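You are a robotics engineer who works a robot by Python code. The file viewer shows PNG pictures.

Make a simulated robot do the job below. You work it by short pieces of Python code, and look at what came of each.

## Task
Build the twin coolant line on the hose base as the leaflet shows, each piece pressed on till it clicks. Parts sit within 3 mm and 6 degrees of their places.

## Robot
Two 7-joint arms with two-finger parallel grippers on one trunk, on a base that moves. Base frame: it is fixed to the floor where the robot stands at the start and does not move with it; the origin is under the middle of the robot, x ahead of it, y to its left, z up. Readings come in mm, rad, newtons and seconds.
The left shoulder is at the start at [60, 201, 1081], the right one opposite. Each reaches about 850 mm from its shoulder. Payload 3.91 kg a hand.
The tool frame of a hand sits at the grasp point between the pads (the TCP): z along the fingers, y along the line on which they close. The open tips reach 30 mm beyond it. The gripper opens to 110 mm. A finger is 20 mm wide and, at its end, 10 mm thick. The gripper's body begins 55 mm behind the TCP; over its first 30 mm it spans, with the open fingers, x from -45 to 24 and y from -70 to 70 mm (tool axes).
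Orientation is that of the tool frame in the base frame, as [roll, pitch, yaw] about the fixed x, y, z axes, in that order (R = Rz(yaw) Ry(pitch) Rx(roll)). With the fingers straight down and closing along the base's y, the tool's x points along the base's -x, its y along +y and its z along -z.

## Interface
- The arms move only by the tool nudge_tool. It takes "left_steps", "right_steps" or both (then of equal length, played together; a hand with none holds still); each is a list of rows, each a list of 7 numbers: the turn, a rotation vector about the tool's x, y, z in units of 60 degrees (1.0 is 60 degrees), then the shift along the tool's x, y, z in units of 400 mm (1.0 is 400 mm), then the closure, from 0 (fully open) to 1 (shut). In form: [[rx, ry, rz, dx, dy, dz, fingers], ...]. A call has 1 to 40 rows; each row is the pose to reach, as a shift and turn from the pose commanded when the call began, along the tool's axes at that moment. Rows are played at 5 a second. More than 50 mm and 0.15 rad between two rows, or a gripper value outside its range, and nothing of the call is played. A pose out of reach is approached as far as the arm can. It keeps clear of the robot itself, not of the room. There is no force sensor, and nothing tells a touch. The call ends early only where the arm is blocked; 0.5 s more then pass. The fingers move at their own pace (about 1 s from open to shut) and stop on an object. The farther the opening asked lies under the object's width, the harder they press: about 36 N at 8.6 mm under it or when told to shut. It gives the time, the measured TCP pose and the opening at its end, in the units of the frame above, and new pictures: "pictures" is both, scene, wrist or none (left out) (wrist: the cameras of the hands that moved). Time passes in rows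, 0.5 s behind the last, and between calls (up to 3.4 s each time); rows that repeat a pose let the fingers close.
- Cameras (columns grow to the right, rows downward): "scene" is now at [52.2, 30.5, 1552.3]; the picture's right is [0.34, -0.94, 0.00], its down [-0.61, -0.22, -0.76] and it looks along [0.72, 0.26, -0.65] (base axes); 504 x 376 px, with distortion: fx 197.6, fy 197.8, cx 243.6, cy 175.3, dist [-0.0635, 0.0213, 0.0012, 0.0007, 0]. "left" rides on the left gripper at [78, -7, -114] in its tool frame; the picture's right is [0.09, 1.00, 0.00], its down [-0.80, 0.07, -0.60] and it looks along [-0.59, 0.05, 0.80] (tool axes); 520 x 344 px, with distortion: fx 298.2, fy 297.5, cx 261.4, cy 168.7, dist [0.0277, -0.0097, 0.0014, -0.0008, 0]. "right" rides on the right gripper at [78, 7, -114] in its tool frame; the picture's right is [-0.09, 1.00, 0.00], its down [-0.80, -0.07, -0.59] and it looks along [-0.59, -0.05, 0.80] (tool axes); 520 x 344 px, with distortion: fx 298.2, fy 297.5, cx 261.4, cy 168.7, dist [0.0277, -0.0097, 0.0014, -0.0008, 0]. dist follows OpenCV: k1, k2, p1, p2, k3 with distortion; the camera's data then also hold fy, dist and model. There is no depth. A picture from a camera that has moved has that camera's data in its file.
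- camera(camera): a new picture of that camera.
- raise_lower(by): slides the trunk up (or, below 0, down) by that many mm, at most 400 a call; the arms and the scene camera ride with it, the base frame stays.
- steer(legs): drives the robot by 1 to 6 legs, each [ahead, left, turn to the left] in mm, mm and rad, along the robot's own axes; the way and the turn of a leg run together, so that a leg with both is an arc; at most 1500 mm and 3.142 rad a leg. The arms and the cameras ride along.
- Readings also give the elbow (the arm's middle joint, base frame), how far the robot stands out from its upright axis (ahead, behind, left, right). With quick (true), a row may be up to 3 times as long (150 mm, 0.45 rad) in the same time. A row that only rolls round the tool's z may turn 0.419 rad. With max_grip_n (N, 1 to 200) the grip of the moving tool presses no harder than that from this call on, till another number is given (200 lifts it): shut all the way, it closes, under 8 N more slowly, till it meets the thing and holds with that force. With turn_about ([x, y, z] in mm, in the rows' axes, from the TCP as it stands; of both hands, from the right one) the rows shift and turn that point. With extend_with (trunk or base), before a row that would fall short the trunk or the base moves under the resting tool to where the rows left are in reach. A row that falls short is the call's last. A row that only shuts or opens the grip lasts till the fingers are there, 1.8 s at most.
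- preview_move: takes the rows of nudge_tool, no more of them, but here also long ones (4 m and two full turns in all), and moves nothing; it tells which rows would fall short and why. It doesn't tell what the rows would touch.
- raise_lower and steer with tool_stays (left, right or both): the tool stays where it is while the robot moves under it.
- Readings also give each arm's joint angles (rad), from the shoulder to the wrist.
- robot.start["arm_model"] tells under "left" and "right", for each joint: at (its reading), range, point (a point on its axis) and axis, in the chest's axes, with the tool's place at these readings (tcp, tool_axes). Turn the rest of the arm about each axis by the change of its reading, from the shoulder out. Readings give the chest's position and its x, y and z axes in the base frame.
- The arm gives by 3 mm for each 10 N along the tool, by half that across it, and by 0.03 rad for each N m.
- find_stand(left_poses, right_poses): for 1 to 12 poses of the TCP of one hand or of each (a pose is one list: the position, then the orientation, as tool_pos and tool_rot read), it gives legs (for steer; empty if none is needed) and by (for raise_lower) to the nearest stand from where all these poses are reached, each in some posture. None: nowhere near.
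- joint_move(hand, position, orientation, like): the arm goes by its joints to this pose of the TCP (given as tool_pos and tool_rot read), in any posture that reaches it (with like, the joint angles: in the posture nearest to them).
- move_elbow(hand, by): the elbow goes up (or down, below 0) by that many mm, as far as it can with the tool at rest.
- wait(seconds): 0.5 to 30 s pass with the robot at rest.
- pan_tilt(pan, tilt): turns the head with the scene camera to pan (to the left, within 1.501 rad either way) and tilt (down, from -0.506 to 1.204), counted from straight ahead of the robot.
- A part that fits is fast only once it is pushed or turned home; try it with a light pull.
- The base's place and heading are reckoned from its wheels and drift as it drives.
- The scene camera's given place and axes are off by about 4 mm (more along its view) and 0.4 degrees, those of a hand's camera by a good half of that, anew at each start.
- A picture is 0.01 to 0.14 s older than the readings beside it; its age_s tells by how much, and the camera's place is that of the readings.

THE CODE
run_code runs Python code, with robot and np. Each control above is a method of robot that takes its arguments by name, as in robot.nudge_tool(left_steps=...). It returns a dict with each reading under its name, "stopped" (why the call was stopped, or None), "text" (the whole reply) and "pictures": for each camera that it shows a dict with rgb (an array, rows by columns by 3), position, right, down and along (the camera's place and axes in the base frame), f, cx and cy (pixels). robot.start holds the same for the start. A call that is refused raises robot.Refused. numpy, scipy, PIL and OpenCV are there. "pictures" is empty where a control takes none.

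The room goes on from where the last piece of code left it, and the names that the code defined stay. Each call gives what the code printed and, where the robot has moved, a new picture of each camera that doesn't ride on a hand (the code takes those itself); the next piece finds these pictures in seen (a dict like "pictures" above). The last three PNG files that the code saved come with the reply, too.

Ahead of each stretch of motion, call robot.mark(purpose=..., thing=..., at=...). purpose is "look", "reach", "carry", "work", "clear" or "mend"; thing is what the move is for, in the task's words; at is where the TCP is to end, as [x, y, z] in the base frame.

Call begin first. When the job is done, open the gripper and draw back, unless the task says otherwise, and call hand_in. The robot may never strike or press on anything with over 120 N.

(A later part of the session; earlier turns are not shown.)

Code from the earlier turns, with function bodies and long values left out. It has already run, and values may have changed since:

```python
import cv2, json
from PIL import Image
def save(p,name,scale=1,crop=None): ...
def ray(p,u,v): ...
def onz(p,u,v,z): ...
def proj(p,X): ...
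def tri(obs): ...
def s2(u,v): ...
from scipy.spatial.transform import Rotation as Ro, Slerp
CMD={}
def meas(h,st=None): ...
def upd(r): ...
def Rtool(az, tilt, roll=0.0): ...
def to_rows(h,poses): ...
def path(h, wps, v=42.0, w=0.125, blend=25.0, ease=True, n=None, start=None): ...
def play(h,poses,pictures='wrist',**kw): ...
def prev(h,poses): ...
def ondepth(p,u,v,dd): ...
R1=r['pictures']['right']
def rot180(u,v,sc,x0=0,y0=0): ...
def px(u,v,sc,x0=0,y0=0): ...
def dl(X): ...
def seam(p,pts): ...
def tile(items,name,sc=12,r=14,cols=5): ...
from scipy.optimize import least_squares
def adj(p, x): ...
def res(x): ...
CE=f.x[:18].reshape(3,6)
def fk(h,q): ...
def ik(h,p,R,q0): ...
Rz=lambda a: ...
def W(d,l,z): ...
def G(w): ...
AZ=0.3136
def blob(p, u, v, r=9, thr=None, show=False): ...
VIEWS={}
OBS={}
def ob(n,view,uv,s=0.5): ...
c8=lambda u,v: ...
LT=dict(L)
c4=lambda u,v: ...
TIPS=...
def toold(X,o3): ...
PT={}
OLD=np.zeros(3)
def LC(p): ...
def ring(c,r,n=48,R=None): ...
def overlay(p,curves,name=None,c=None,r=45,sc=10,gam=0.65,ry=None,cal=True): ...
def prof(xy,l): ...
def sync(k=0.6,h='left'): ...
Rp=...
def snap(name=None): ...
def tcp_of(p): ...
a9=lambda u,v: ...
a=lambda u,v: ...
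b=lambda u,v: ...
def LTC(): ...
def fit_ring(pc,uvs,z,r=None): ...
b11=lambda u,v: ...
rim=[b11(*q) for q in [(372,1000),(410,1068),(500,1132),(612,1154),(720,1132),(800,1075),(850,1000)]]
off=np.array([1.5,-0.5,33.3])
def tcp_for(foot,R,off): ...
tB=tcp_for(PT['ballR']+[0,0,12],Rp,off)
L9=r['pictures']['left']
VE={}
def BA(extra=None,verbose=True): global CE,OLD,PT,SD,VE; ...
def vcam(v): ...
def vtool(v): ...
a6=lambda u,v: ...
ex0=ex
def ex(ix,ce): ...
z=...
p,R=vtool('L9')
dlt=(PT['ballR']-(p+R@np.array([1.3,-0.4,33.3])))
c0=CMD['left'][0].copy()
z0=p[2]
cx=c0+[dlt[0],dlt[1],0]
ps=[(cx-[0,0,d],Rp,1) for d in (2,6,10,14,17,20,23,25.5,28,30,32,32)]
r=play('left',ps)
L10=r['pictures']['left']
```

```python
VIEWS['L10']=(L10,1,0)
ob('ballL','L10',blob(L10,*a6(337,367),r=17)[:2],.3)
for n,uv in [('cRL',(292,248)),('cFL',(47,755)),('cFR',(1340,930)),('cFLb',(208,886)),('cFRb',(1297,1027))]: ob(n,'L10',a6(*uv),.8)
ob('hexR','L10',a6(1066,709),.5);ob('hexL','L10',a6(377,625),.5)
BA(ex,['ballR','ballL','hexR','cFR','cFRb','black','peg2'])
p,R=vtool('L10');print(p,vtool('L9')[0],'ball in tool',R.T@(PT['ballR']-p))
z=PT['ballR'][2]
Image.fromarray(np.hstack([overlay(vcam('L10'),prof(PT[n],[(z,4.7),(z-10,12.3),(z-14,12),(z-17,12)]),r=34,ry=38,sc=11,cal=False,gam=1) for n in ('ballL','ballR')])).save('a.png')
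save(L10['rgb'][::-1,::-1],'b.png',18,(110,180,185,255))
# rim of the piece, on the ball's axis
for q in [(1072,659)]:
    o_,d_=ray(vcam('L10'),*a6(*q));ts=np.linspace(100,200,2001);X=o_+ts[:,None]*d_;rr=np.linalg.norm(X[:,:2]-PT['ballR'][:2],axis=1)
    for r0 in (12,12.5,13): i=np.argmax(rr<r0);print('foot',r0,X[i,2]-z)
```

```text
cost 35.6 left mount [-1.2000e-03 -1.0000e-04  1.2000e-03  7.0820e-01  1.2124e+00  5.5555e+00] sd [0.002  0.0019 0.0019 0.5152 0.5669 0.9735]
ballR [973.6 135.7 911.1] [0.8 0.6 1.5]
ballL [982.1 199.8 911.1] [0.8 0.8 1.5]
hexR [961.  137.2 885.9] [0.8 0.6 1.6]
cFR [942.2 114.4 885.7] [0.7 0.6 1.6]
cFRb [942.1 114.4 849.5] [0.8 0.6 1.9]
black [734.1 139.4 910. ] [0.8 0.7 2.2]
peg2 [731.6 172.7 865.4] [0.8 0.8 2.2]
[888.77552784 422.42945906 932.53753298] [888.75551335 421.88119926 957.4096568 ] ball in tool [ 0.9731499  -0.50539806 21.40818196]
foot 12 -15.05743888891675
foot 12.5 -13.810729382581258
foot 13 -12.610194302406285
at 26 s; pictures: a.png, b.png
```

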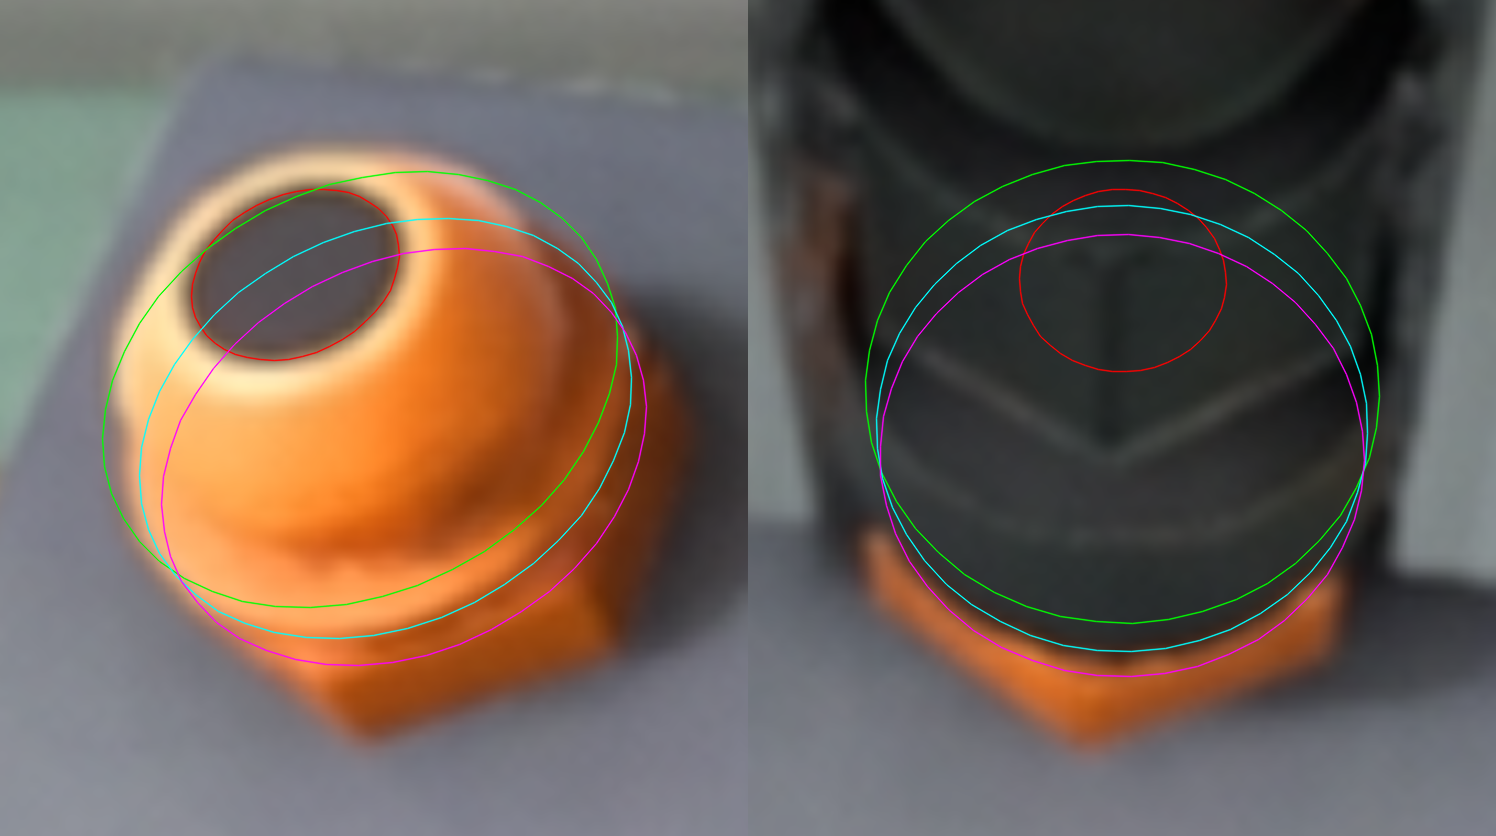

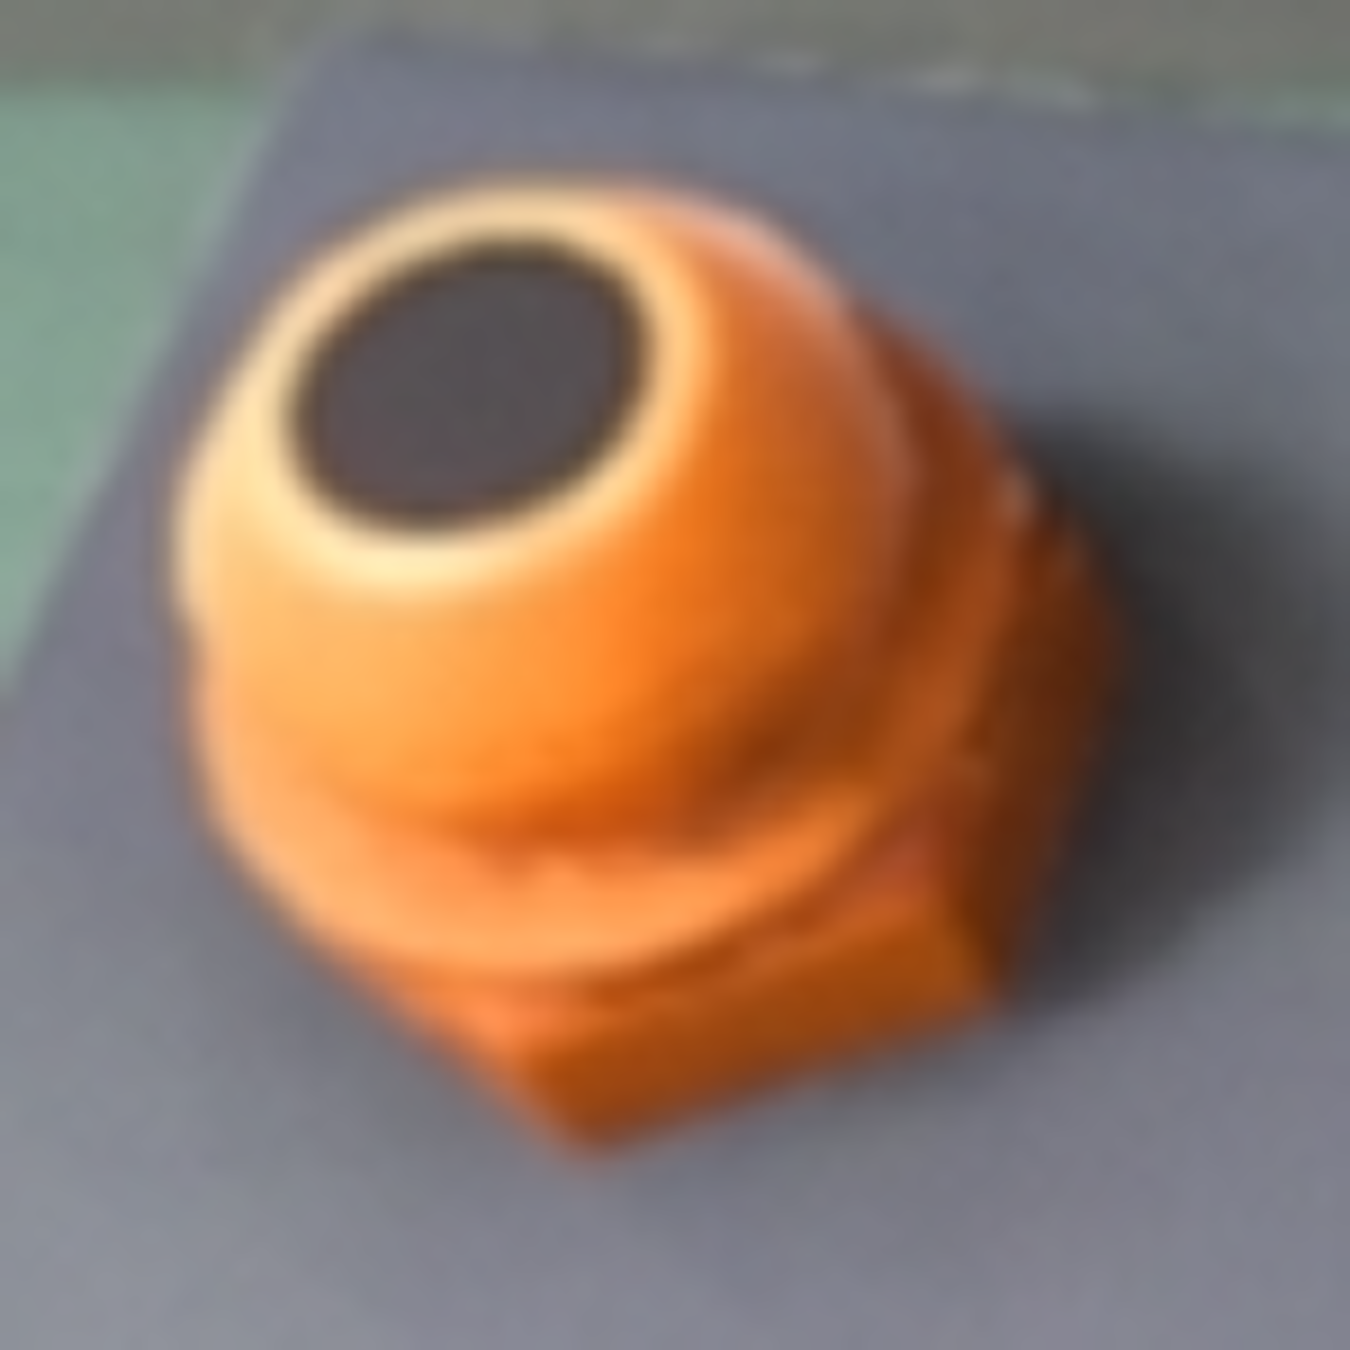

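```python
def shift_vs(p,pref,box):
    # image shift of a patch of pref in p (pixels)
    x0,y0,x1,y1=box
    A=cv2.cvtColor(pref['rgb'],cv2.COLOR_RGB2GRAY).astype(np.float32);B=cv2.cvtColor(p['rgb'],cv2.COLOR_RGB2GRAY).astype(np.float32)
    m=cv2.matchTemplate(B[max(y0-15,0):y1+15,x0-15:x1+15],A[y0:y1,x0:x1],cv2.TM_CCOEFF_NORMED)
    j,i=np.unravel_index(m.argmax(),m.shape);j=min(max(j,1),m.shape[0]-2);i=min(max(i,1),m.shape[1]-2)
    sx=(m[j,i-1]-m[j,i+1])/(2*(m[j,i-1]-2*m[j,i]+m[j,i+1]));sy=(m[j-1,i]-m[j+1,i])/(2*(m[j-1,i]-2*m[j,i]+m[j+1,i]))
    return np.round([i+sx-15,j+sy-(y0-max(y0-15,0))],2)
hb=(368,128,400,156);pbx=(240,150,278,190);edge_=(455,145,500,172)
r=play('left',[(cx-[0,0,d],Rp,1) for d in (34,36,36)]);La=r['pictures']['left']
print('left ball',shift_vs(La,L10,hb),'piece',shift_vs(La,L10,pbx))
r=play('left',[(cx-[0,0,d],Rp,1) for d in (31,26,23,21.5,21.5)]);Lb=r['pictures']['left']
print('left ball',shift_vs(Lb,L10,hb),'piece',shift_vs(Lb,L10,pbx))
print('px per mm up',proj(LC(L10),PT['ballL']-[0,0,1])-proj(LC(L10),PT['ballL']))
Image.fromarray(np.vstack([cv2.resize(q['rgb'][::-1,::-1][140:330,40:380],None,fx=3.5,fy=3.5,interpolation=cv2.INTER_CUBIC) for q in (La,Lb)])).save('a.png')
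```

```text
left t 26.8 stopped None pos [889.2 422.6 934.4] err [-0.7 -0.3 13.6] rot err [ 0.0016 -0.0048  0.001 ] w 25.3
left ball [0.1  0.13] piece [-0.03  0.06]
left t 27.9 stopped None pos [889.5 422.6 934.5] err [-0.4 -0.3 -0.8] rot err [ 0.0042  0.007  -0.    ] w 25.3
left ball [-0.05 -0.17] piece [ 0.11 -0.09]
px per mm up [[-0.63381509 -1.00491957]]
at 28 s; pictures: scene, a.png
```

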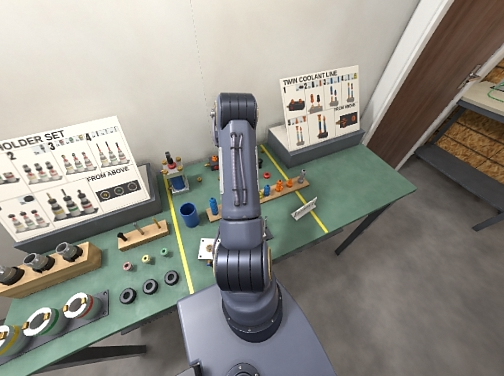

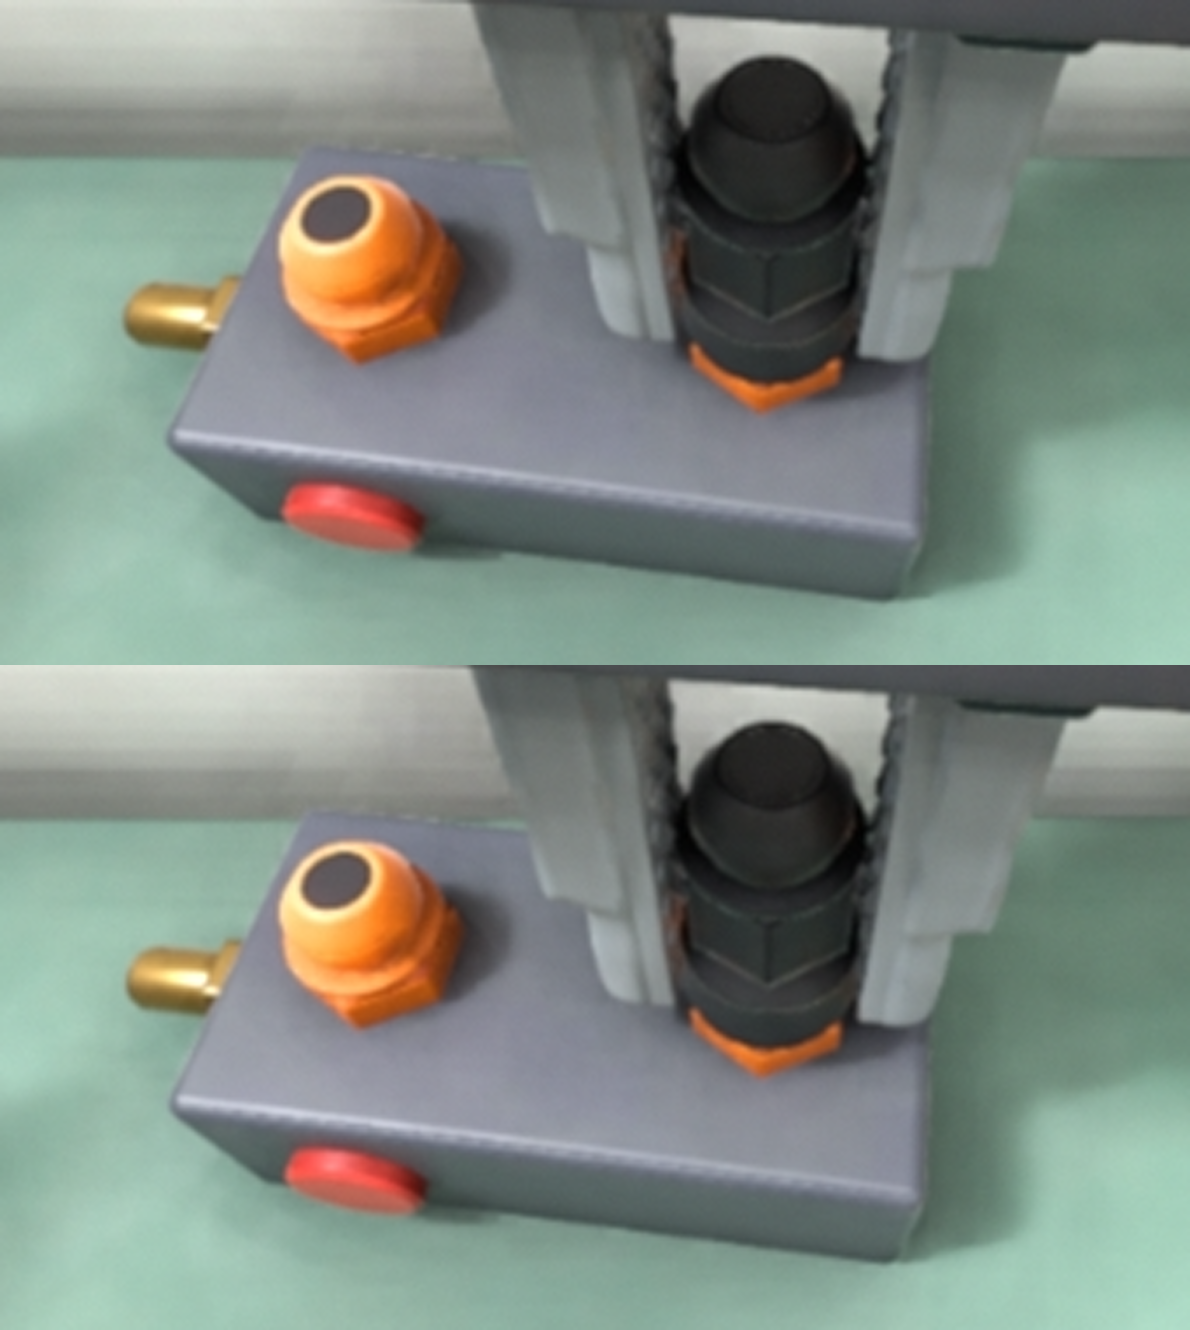

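```python
pn=cx-[0,0,24.5]
robot.mark(purpose='clear',thing='black hose piece',at=(pn+[0,0,55]).round().tolist())
r=play('left',[(pn,Rp,1),(pn,Rp,G(40))],pictures='none')
pv=PT['valve']
robot.mark(purpose='reach',thing='orange valve',at=[*pv[:2].round().tolist(),894])
Rv=Rtool(AZ,0)
ps=path('left',[(pn+[0,0,62],Rp,G(40)),(W(900,100,1032),Rp,G(42)),(W(800,35,1028),Rv,G(44)),(np.r_[pv[:2],975],Rv,G(44))],v=40,blend=22)
r=play('left',ps+[ps[-1]],pictures='both');L11=r['pictures']['left'];print(r['left_joint angles'])
save(L11['rgb'][::-1,::-1],'l.png',3)
save(L11['rgb'][::-1,::-1],'a.png',12,(210,210,310,320))
```

```text
left t 28.8 stopped None pos [889.8 423.2 934. ] err [-0.1  0.3  1.7] rot err [ 0.0047  0.0092 -0.    ] w 40.5
left t 32.0 stopped None pos [691.3 221.9 976. ] err [-3.7 -0.7  1. ] rot err [ 0.0032  0.0052 -0.006 ] w 43.1
[0.415, 0.251, -0.304, 1.787, -0.243, 0.902, 1.007]
at 32 s; pictures: scene, l.png, a.png
```

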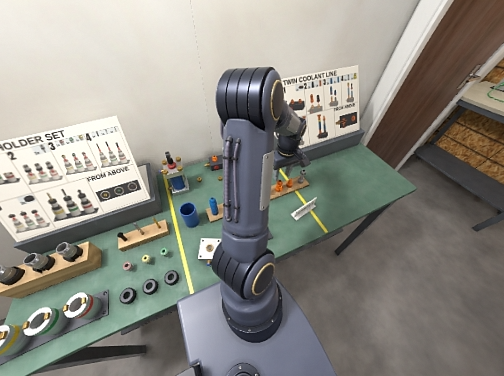

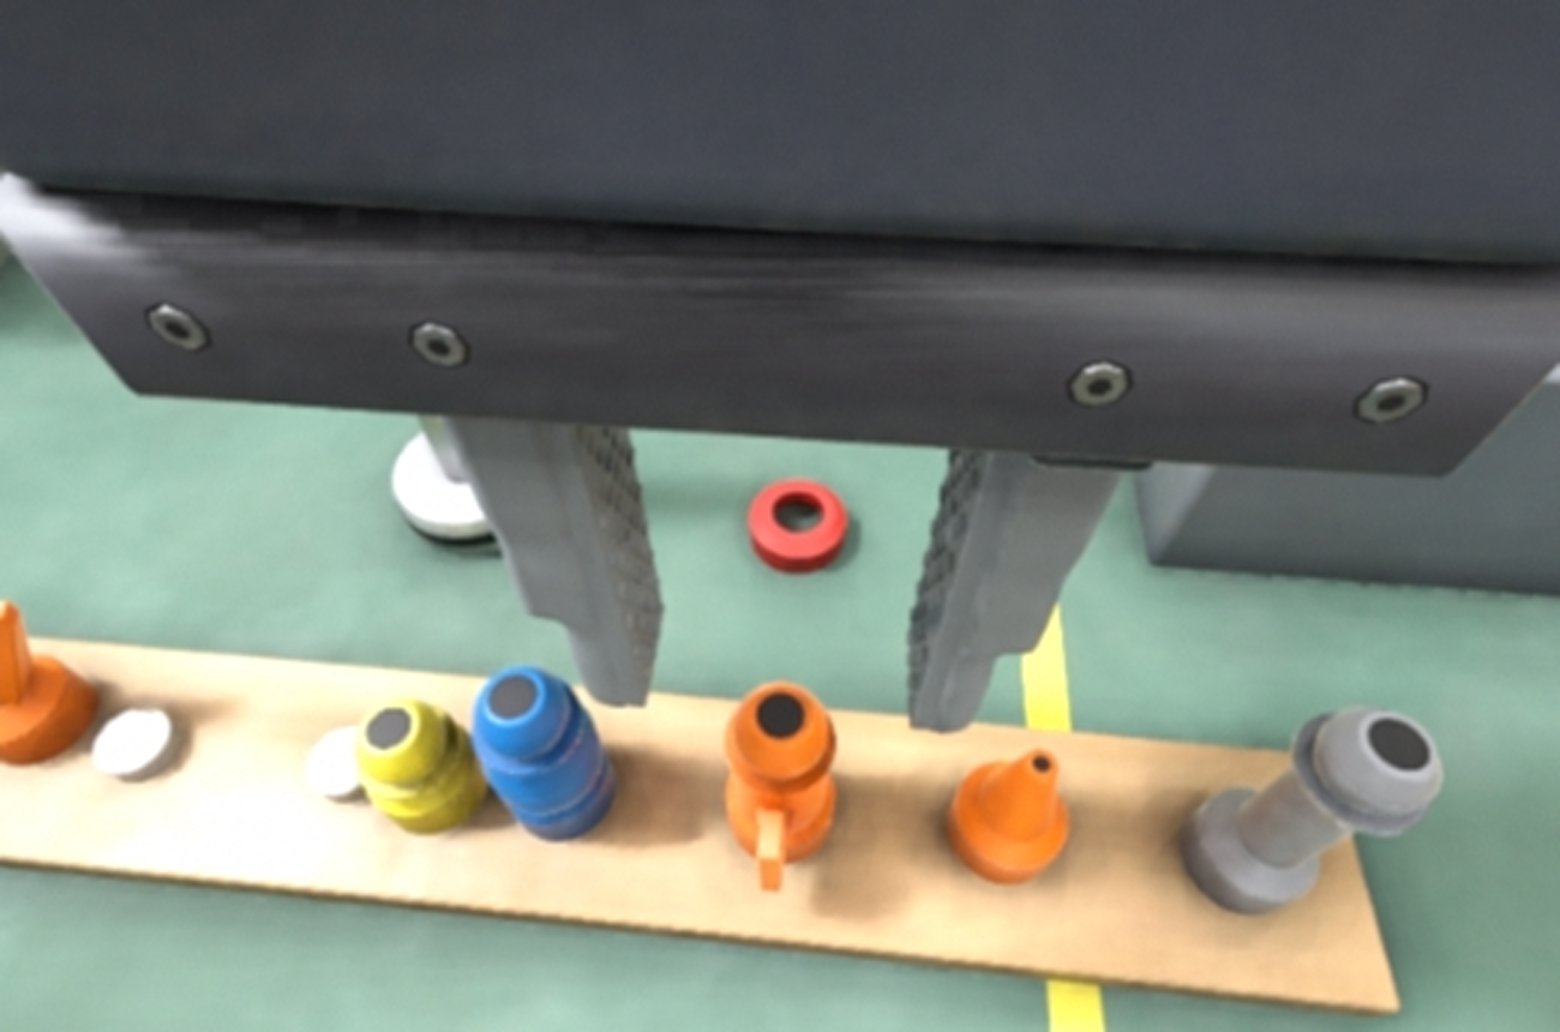

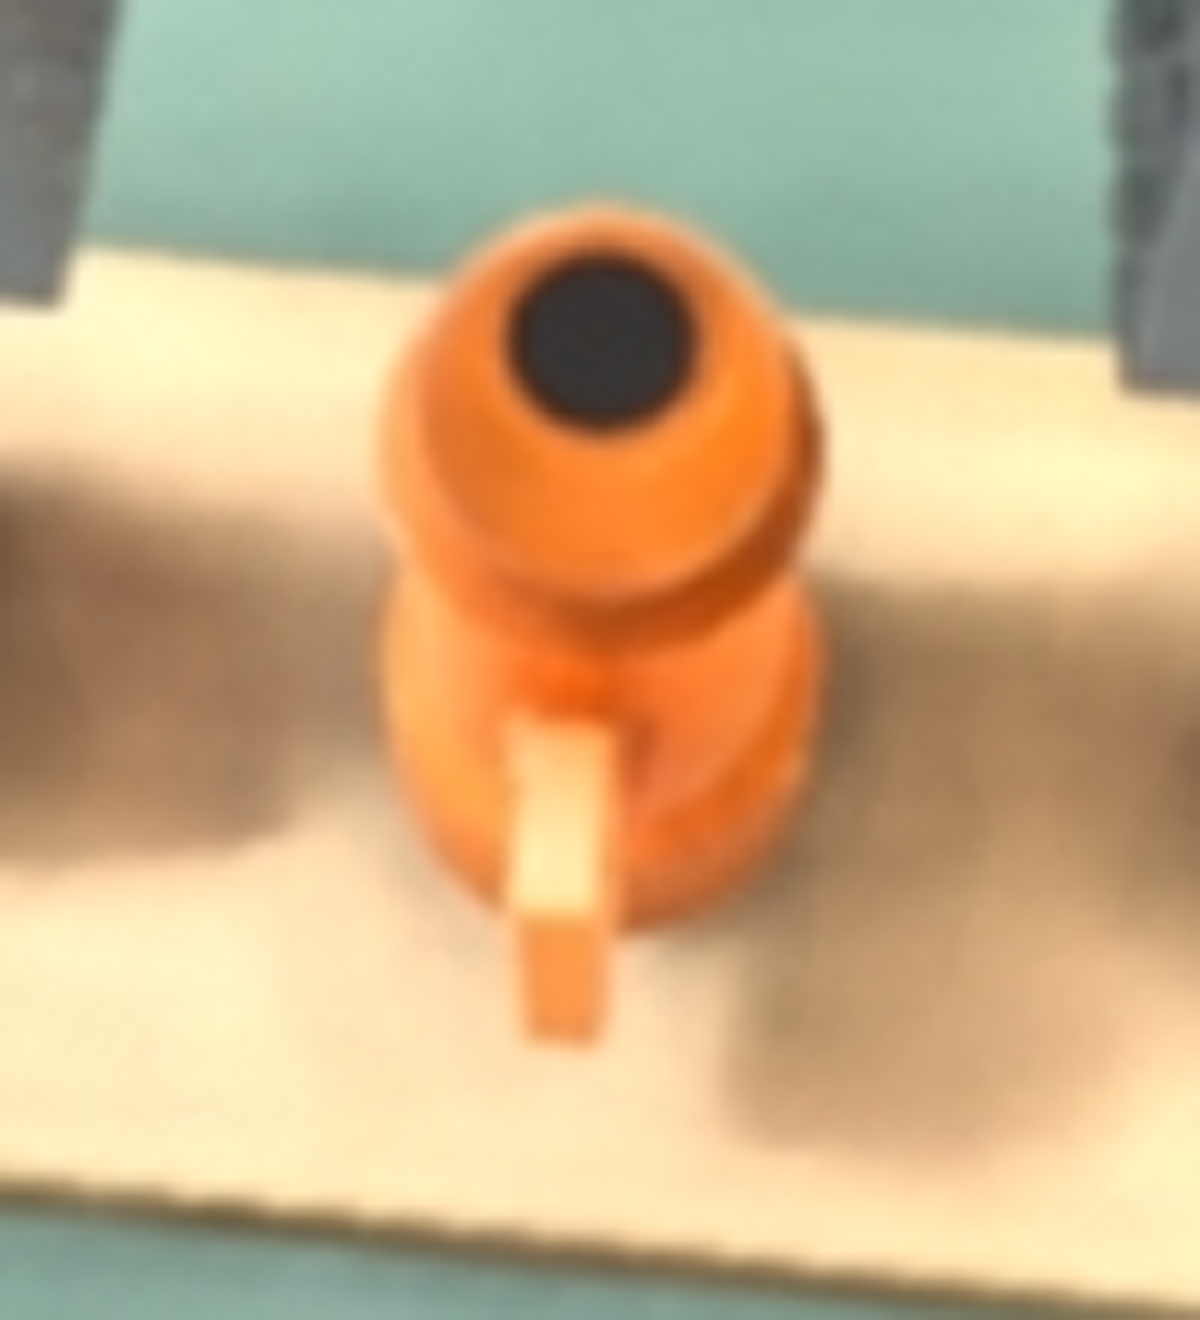

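```python
VIEWS['L11']=(L11,1,0)
a12=lambda u,v:rot180(u,v,12,210,210);b8=lambda u,v:rot180(u,v,8,340,240);c7=lambda u,v:px(u,v,7,300,0)
for n,uv,rr in [('valve',(780,715),13),('blueS',(514,696),13),('yellow',(389,728),13),('grey',(1397,743),16)]: ob(n,'L11',blob(L11,*rot180(*uv,3),r=rr)[:2],.3)
ob('grey','L3',c7(379,1408),.5);ob('grey','S1',c8(1010,583),.7)
ob('rnd','L11',rot180(1042,763,3),.4);ob('rnd','S3',b(1097,468),.7)
ob('peg2','L11',rot180(130,740,3),1.);ob('ring','L11',rot180(797,513,3),.7)
ob('rackFR','L11',rot180(1400,1007,3),.7);ob('rackFR','L3',c7(124,1272),.7)
ob('wingN','L11',a12(558,915),.4);ob('wingN','L4',b8(1044,637),.6);ob('wingN','L3',c7(383,755),.6)
ob('wingF','L11',a12(563,722),.5);ob('wingF','L4',b8(1010,517),.6);ob('wingF','L3',c7(445,757),.6)
ob('wingB','L11',a12(563,1045),.5);ob('wingB','L4',b8(895,685),.7)
BA(ex,['valve','wingN','wingF','wingB','blueS','yellow','grey','rnd','rackFR','rackFL','peg2','ballL','ballR'])
for n in ('wingN','wingF','wingB'):
    e=PT['valve']-PT[n];print(n,np.hypot(*e[:2]),np.arctan2(e[1],e[0]))
e=PT['wingF']-PT['wingN'];print(np.arctan2(e[1],e[0]))
def sock(n): z=PT[n][2];return prof(PT[n],[(z,4.7),(z-14,12),(861,12.5),(872,13)])
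Image.fromarray(np.hstack([overlay(vcam(v),sock('valve')+[np.array([PT['wingN'],np.r_[PT['valve'][:2],PT['wingN'][2]]])],r=42,ry=45,sc=9,cal=False,gam=1) for v in ('L11','L4')])).save('a.png')
print(vtool('L11')[0],meas('left')[0],CMD['left'][0])
```

```text
cost 38.3 left mount [-1.0000e-03 -3.0000e-04  1.1000e-03  7.2440e-01  1.2725e+00  5.5080e+00] sd [0.0018 0.0018 0.0018 0.5057 0.5539 0.9407]
valve [729.2   4.5 918.4] [0.8 0.6 1.4]
wingN [705.5   4.7 902.2] [0.7 0.6 1.6]
wingF [714.8   5.3 903.4] [0.8 0.6 1.6]
wingB [705.6   4.6 877.4] [0.8 0.6 1.8]
blueS [729.9  60.5 915.6] [0.6 0.5 1.3]
yellow [728.6  93.8 895.7] [0.6 0.5 1.4]
grey [ 726.  -104.9  935.2] [2.6 2.1 3.8]
rnd [728.9 -50.4 906.1] [4.6 1.5 9.3]
rackFR [ 698.3 -136.   860.7] [3.1 4.1 7.6]
rackFL [702.6 310.9 862.4] [0.8 2.4 3.2]
peg2 [731.1 172.7 866.9] [0.7 0.7 1.7]
ballL [982.  199.8 911.3] [0.8 0.8 1.5]
ballR [973.5 135.7 911.3] [0.8 0.6 1.5]
wingN 23.76922034678691 0.2974606680806092
wingF 14.443009098384437 0.24942775304913462
wingB 23.60336695336861 0.29948442312319207
0.3715496605854184
[691.39563439 222.32480823 976.35901724] [691.3 221.9 976. ] [695.01219996 222.58990831 975.        ]
at 32 s; pictures: a.png
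```

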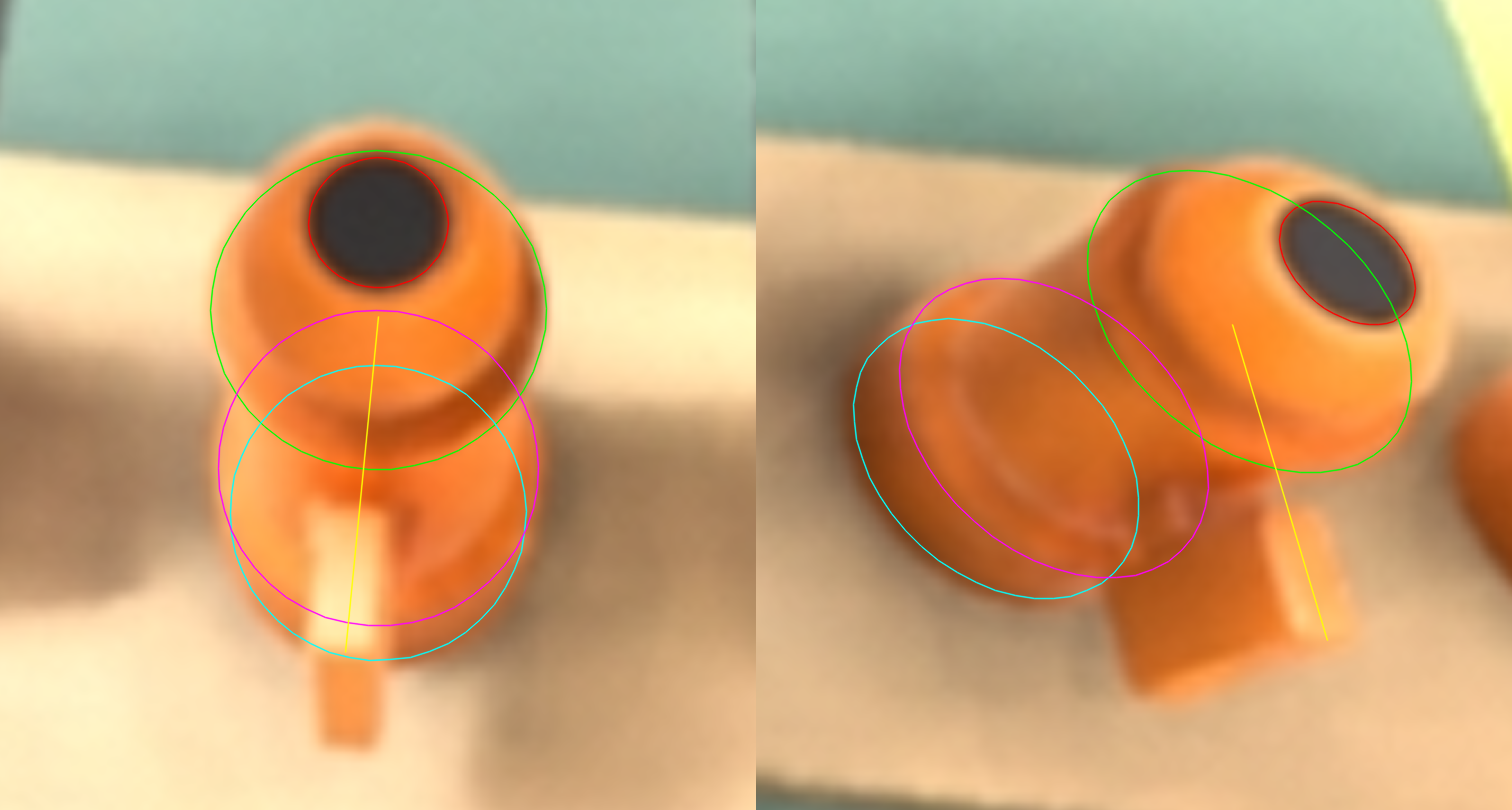

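```python
def vsync(v,k=0.8,kr=0.4):
    p,R=vtool(v)
    CMD['left'][0]=CMD['left'][0]+k*(p-CMD['left'][0])
    CMD['left'][1]=Ro.from_rotvec(kr*Ro.from_matrix(R@CMD['left'][1].T).as_rotvec()).as_matrix()@CMD['left'][1]
vsync('L11',0.9)
Rv=Rtool(0.30,0);pg=np.r_[PT['valve'][:2],894.3]
r=play('left',path('left',[(np.r_[pg[:2],945],Rv,G(38)),(pg,Rv,G(38))],v=22,blend=8)+[(pg,Rv,G(38))]);L12=r['pictures']['left']
uv=blob(L12,*proj(LC(L12),PT['valve'])[0],r=22);print(uv,proj(LC(L12),PT['valve']))
print('top in tool',onz(LTC(),*uv[:2],tcp_of(L12)[0][2]-PT['valve'][2]))
Image.fromarray(overlay(L12,sock('valve'),r=80,ry=70,sc=7,gam=1)).save('a.png')
```

```text
left t 33.5 stopped None pos [696.5 224.5 895.5] err [2.3 1.2 1.2] rot err [0.0052 0.0089 0.0016] w 38.4
(258.7318567253682, 183.0956167553098, 12.551016926761148) [[259.75380329 184.41192419]]
top in tool [  2.751703    -0.49257869 -23.98313209]
at 34 s; pictures: scene, a.png
```

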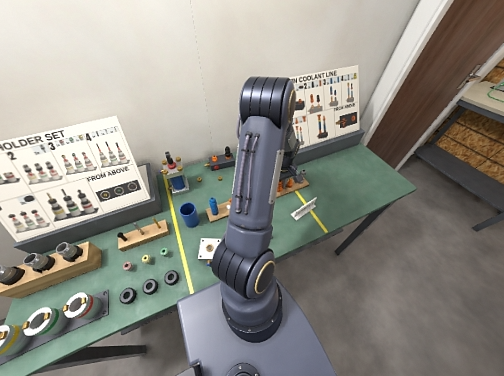

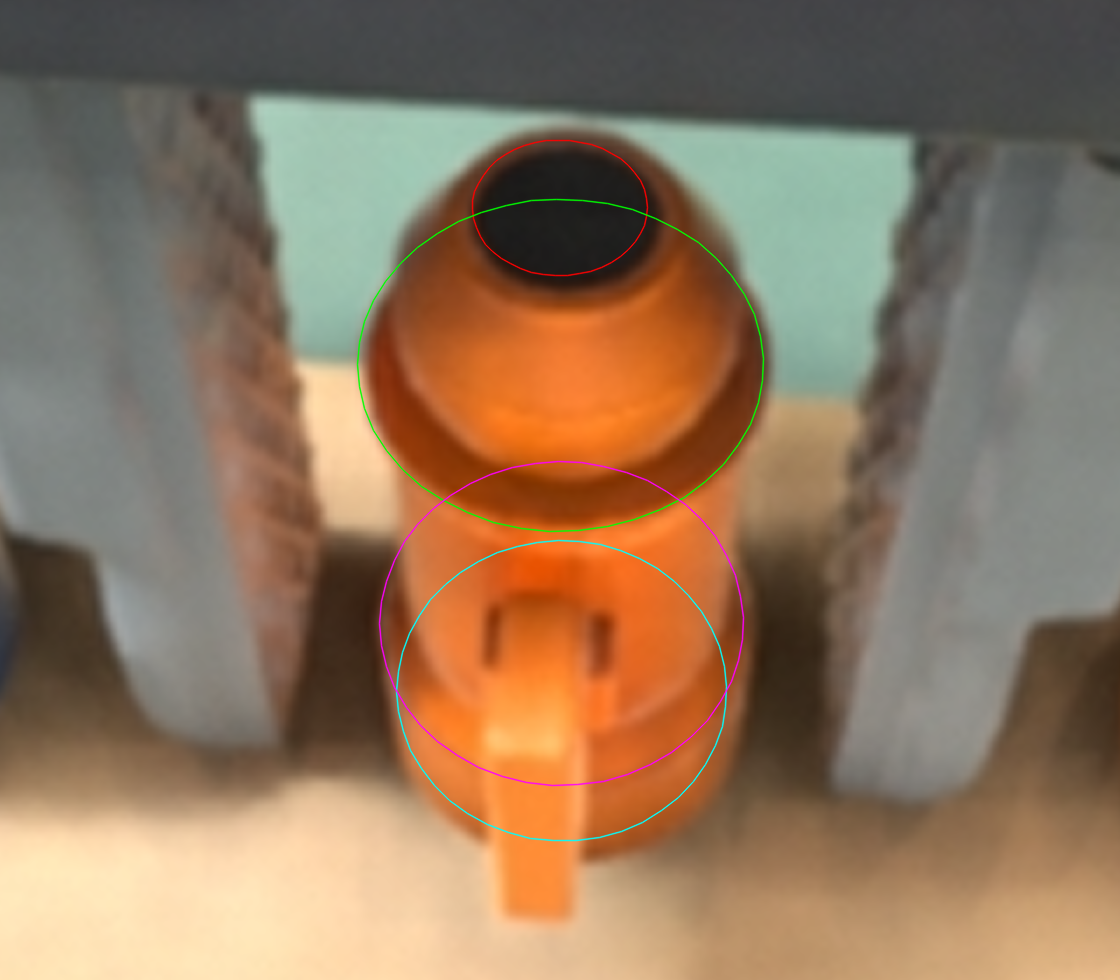

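```python
VIEWS['L12']=(L12,1,0)
pg2=pg+Rv@np.array([2.0,0,0])
r=play('left',[(pg2,Rv,G(38)),(pg2,Rv,1.0),(pg2,Rv,1.0)]);L13=r['pictures']['left']
zt=(tcp_of(L13)[0][2]+meas('left')[0][2]+tcp_of(L12)[0][2])/3-PT['valve'][2]
uv=blob(L13,*uv[:2],r=22);top=onz(LTC(),*uv[:2],zt);print('top in tool',top,uv)
save(L13['rgb'][::-1,::-1],'a.png',10,(205,140,315,275))
if 20<r['left_gripper_width']<29:
    sync(0.5)
    Rp=Rtool(0.174,0)
    off=np.array([top[0],top[1],zt+57.4])
    tB=tcp_for(PT['ballL']+[0,0,12],Rp,off)
    robot.mark(purpose='carry',thing='orange valve',at=(tB-[0,0,25]).round().tolist())
    ps=path('left',[(pg2+[0,0,55],Rv,1),(W(780,30,1032),Rv,1),(W(900,130,1036),Rp,1),(tB+[0,0,62],Rp,1),(tB,Rp,1)],v=36,blend=20)
    r=play('left',ps+[ps[-1]],pictures='both');L14=r['pictures']['left'];print(r['left_joint angles'])
    save(L14['rgb'][::-1,::-1],'l.png',6,(180,120,440,320))
```

```text
left t 35.1 stopped None pos [694.1 222.6 896. ] err [ 1.8 -0.1  1.7] rot err [ 0.0018 -0.0005  0.0006] w 25.4
top in tool [ -2.28264561   0.14443471 -23.16080734] (259.3100083528392, 191.84190488584832, 16.63482474777263)
left t 39.0 stopped None pos [875.6 485.  955.7] err [ 1.1  0.1 -1.8] rot err [ 0.0049 -0.0012  0.0016] w 25.4
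[1.161, 0.538, -0.382, 1.176, 0.169, 1.11, -0.063]
at 39 s; pictures: scene, a.png, l.png
```

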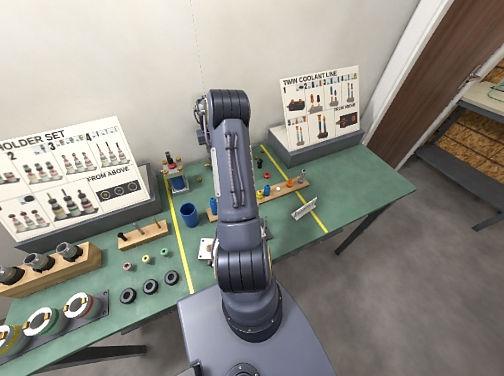

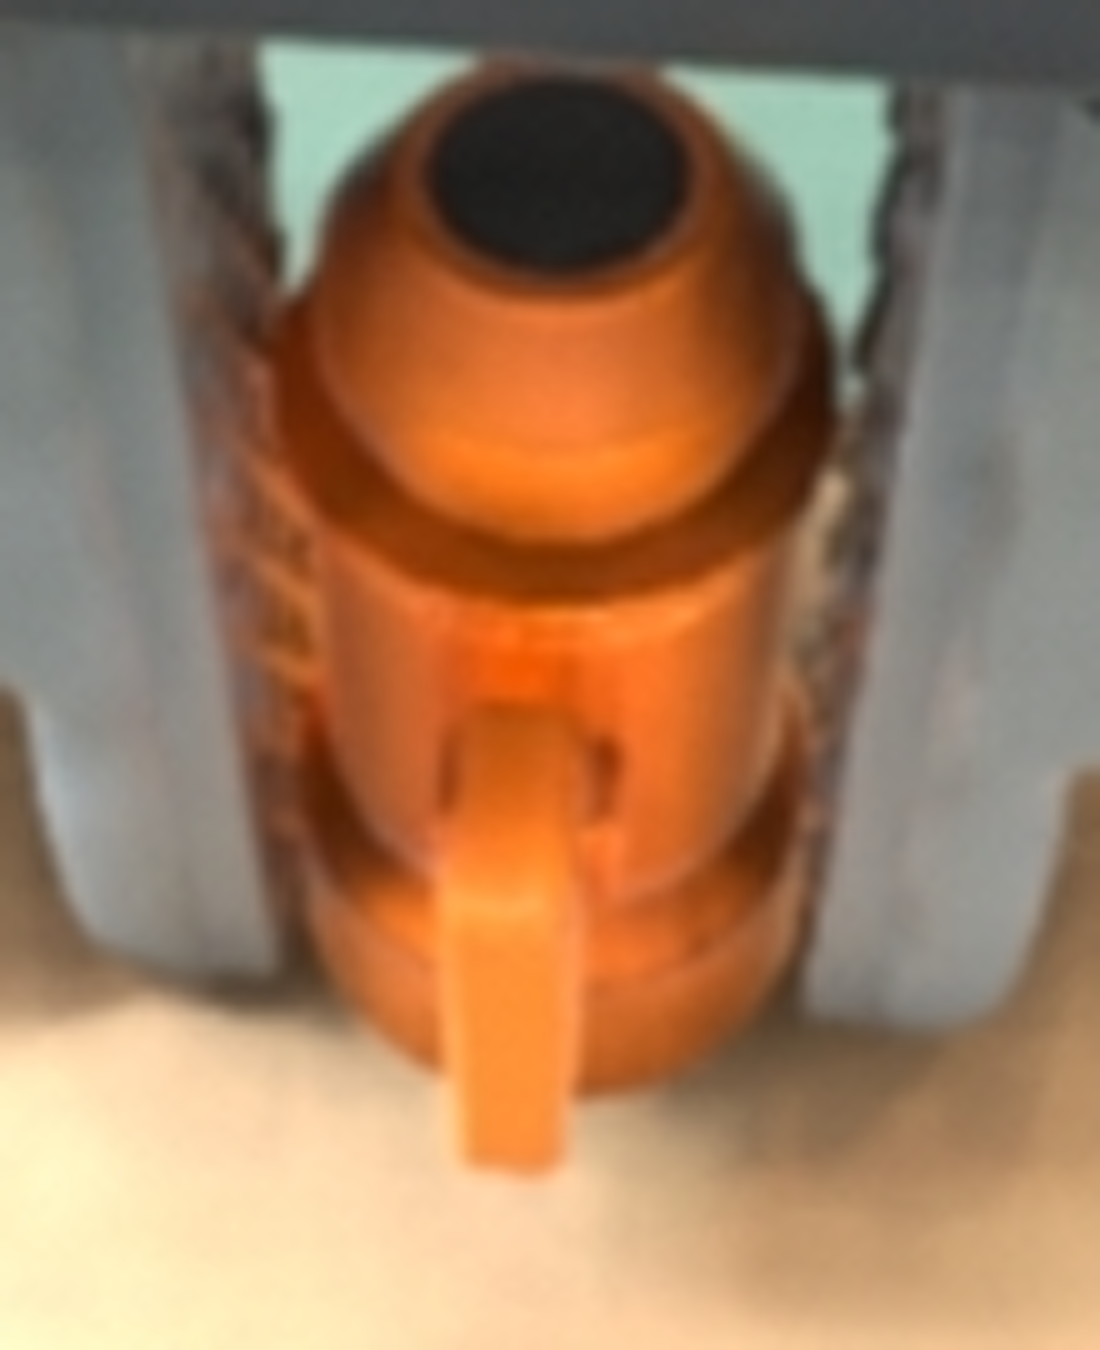

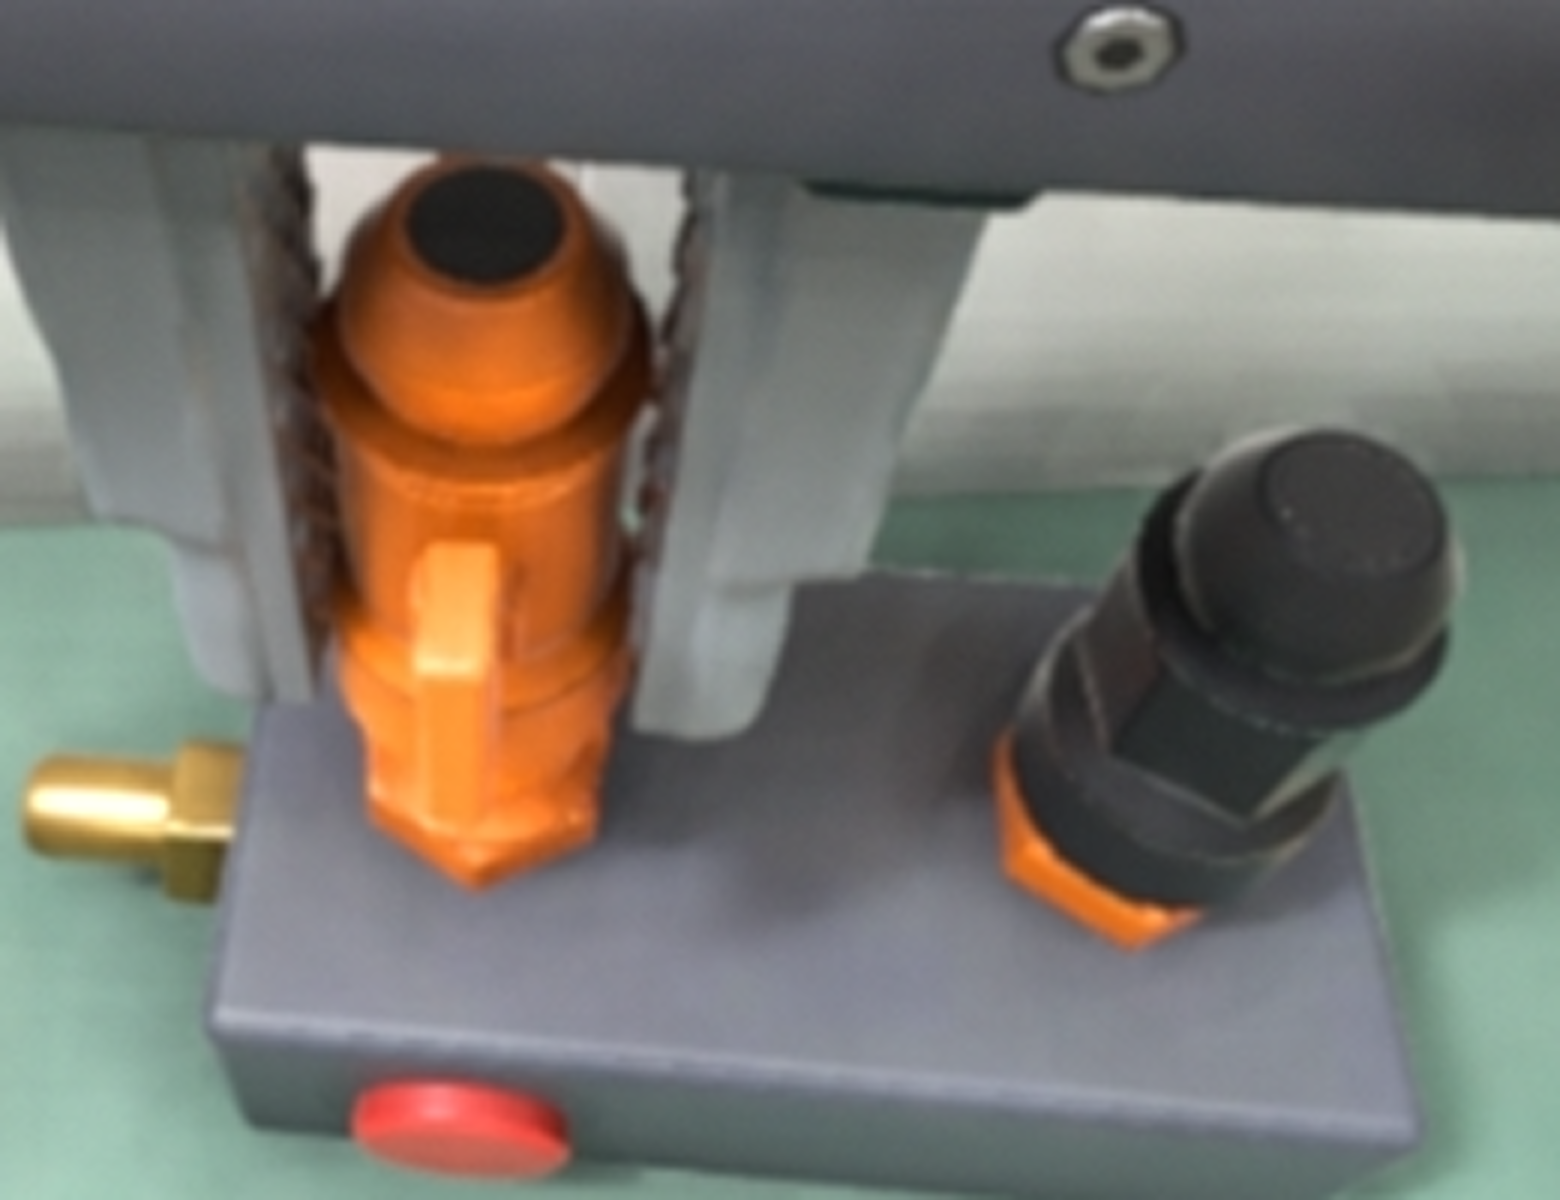

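```python
VIEWS['L14']=(L14,1,0)
a6=lambda u,v:rot180(u,v,6,180,120);a10=lambda u,v:rot180(u,v,10,205,140)
for n,uv,s in [('hexL',(478,892),.5),('hexR',(1133,952),.5),('cFL',(205,1030),.8),('cFR',(1423,1140),.8),('cFLb',(246,1130),.8)]: ob(n,'L14',a6(*uv),s)
ob('valve','L12',blob(L12,258.7,183.1,r=22)[:2],.5)
BA(ex,['ballL','ballR','valve','hexL'])
p,R=vtool('L14');print(p,meas('left')[0],CMD['left'][0],R[:,2],np.arctan2(-R[1,0],-R[0,0]))
print('zt',zt,vtool('L12')[0][2]-PT['valve'][2])
rim=[a10(*q) for q in [(318,940),(360,1008),(435,1066),(600,1093),(690,1066),(760,1010),(795,940)]]
for z_ in (zt-1,zt,zt+1):
    top=onz(LTC(),*a6(485,224),z_);wn=onz(LTC(),*a6(452,677),z_+15.8);wb=onz(LTC(),*a6(455,825),z_+41)
    print(round(z_,1),'top',top.round(2),onz(LTC(),*a10(558,173),z_).round(2),'rim',fit_ring(LTC(),rim,z_+57.4),'wing',(wn-top).round(2),(wb-top).round(2))
print('ball in tool',R.T@(PT['ballL']-p))
o_,d_=ray(vcam('L14'),*a6(1350,502));t=((PT['ballR']-o_)[:2]@d_[:2])/(d_[:2]@d_[:2]);X=o_+t*d_;print('black top',X-PT['ballR'])
```

```text
cost 41.4 left mount [-9.0000e-04 -5.0000e-04  1.5000e-03  7.2000e-01  1.2695e+00  5.5307e+00] sd [0.0018 0.0018 0.0018 0.4957 0.5503 0.9366]
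ballL [982.1 199.6 911.4] [0.7 0.7 1.4]
ballR [973.6 135.6 911.4] [0.8 0.6 1.4]
valve [729.3   4.3 918. ] [0.7 0.5 1.3]
hexL [969.4 201.  886.6] [0.6 0.6 1.4]
[875.72994314 485.57935603 955.1672556 ] [875.6 485.  955.7] [874.47868254 484.88420534 957.51001869] [-0.00207086  0.00374668 -0.99999084] 0.17303320072614228
zt -23.160807336866355 -23.46490326779417
-24.2 top [  1.45  -0.47 -24.16] [  1.42  -0.44 -24.16] rim (array([ 0.8 , -0.72, 13.36]), np.float64(0.13)) wing [23.56  0.03 15.8 ] [23.27  0.07 41.  ]
-23.2 top [  0.61  -0.41 -23.16] [  0.58  -0.38 -23.16] rim (array([ 0.29, -0.68, 13.45]), np.float64(0.13)) wing [2.392e+01 2.000e-02 1.580e+01] [23.73  0.05 41.  ]
-22.2 top [ -0.23  -0.35 -22.16] [ -0.26  -0.32 -22.16] rim (array([-0.22, -0.64, 13.54]), np.float64(0.13)) wing [2.428e+01 1.000e-02 1.580e+01] [2.418e+01 3.000e-02 4.100e+01]
ball in tool [-1.12884059 -0.64250209 43.78004082]
black top [ 0.14089724  0.26426589 38.91120554]
at 39 s; pictures: none, as the robot has not moved
```

```python
def gam(p,g): return np.clip((p['rgb'][::-1,::-1]/255.)**g*255,0,255).astype(np.uint8)
save(gam(L14,0.7),'a.png',13,(335,185,435,285))
save(gam(L10,0.7),'b.png',12,(215,150,305,265))
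# rectified leaflet
src=np.float32([rot180(u,v,3) for u,v in [(398,523),(1024,477),(1147,968)]])
pTR,pBR=PT['leafTR'],PT['leafBR'];print(np.linalg.norm(pTR-pBR))
Ra=adj(R1,CE[2])
def old(X): return np.r_[Rz(OLD[2])@(X[:2]-[135,407])+[135,407]+OLD[:2],X[2]]
A,B=old(pTR),old(pBR);up=(A-B)/np.linalg.norm(A-B);lf=np.array([-np.sin(0.3136),np.cos(0.3136),0])
xs,ys=np.meshgrid(np.arange(0,420,1/4.),np.arange(0,175,1/4.))
X=B+(420-xs.ravel())[:,None]*lf+(175-ys.ravel())[:,None]*up
uv=proj(Ra,X).reshape(*xs.shape,2).astype(np.float32)
LEAF=cv2.remap(R1['rgb'],uv[...,0],uv[...,1],cv2.INTER_CUBIC);Image.fromarray(LEAF).save('c.png')
```

```text
299.44716717128506
at 39 s; pictures: a.png, b.png, c.png
```

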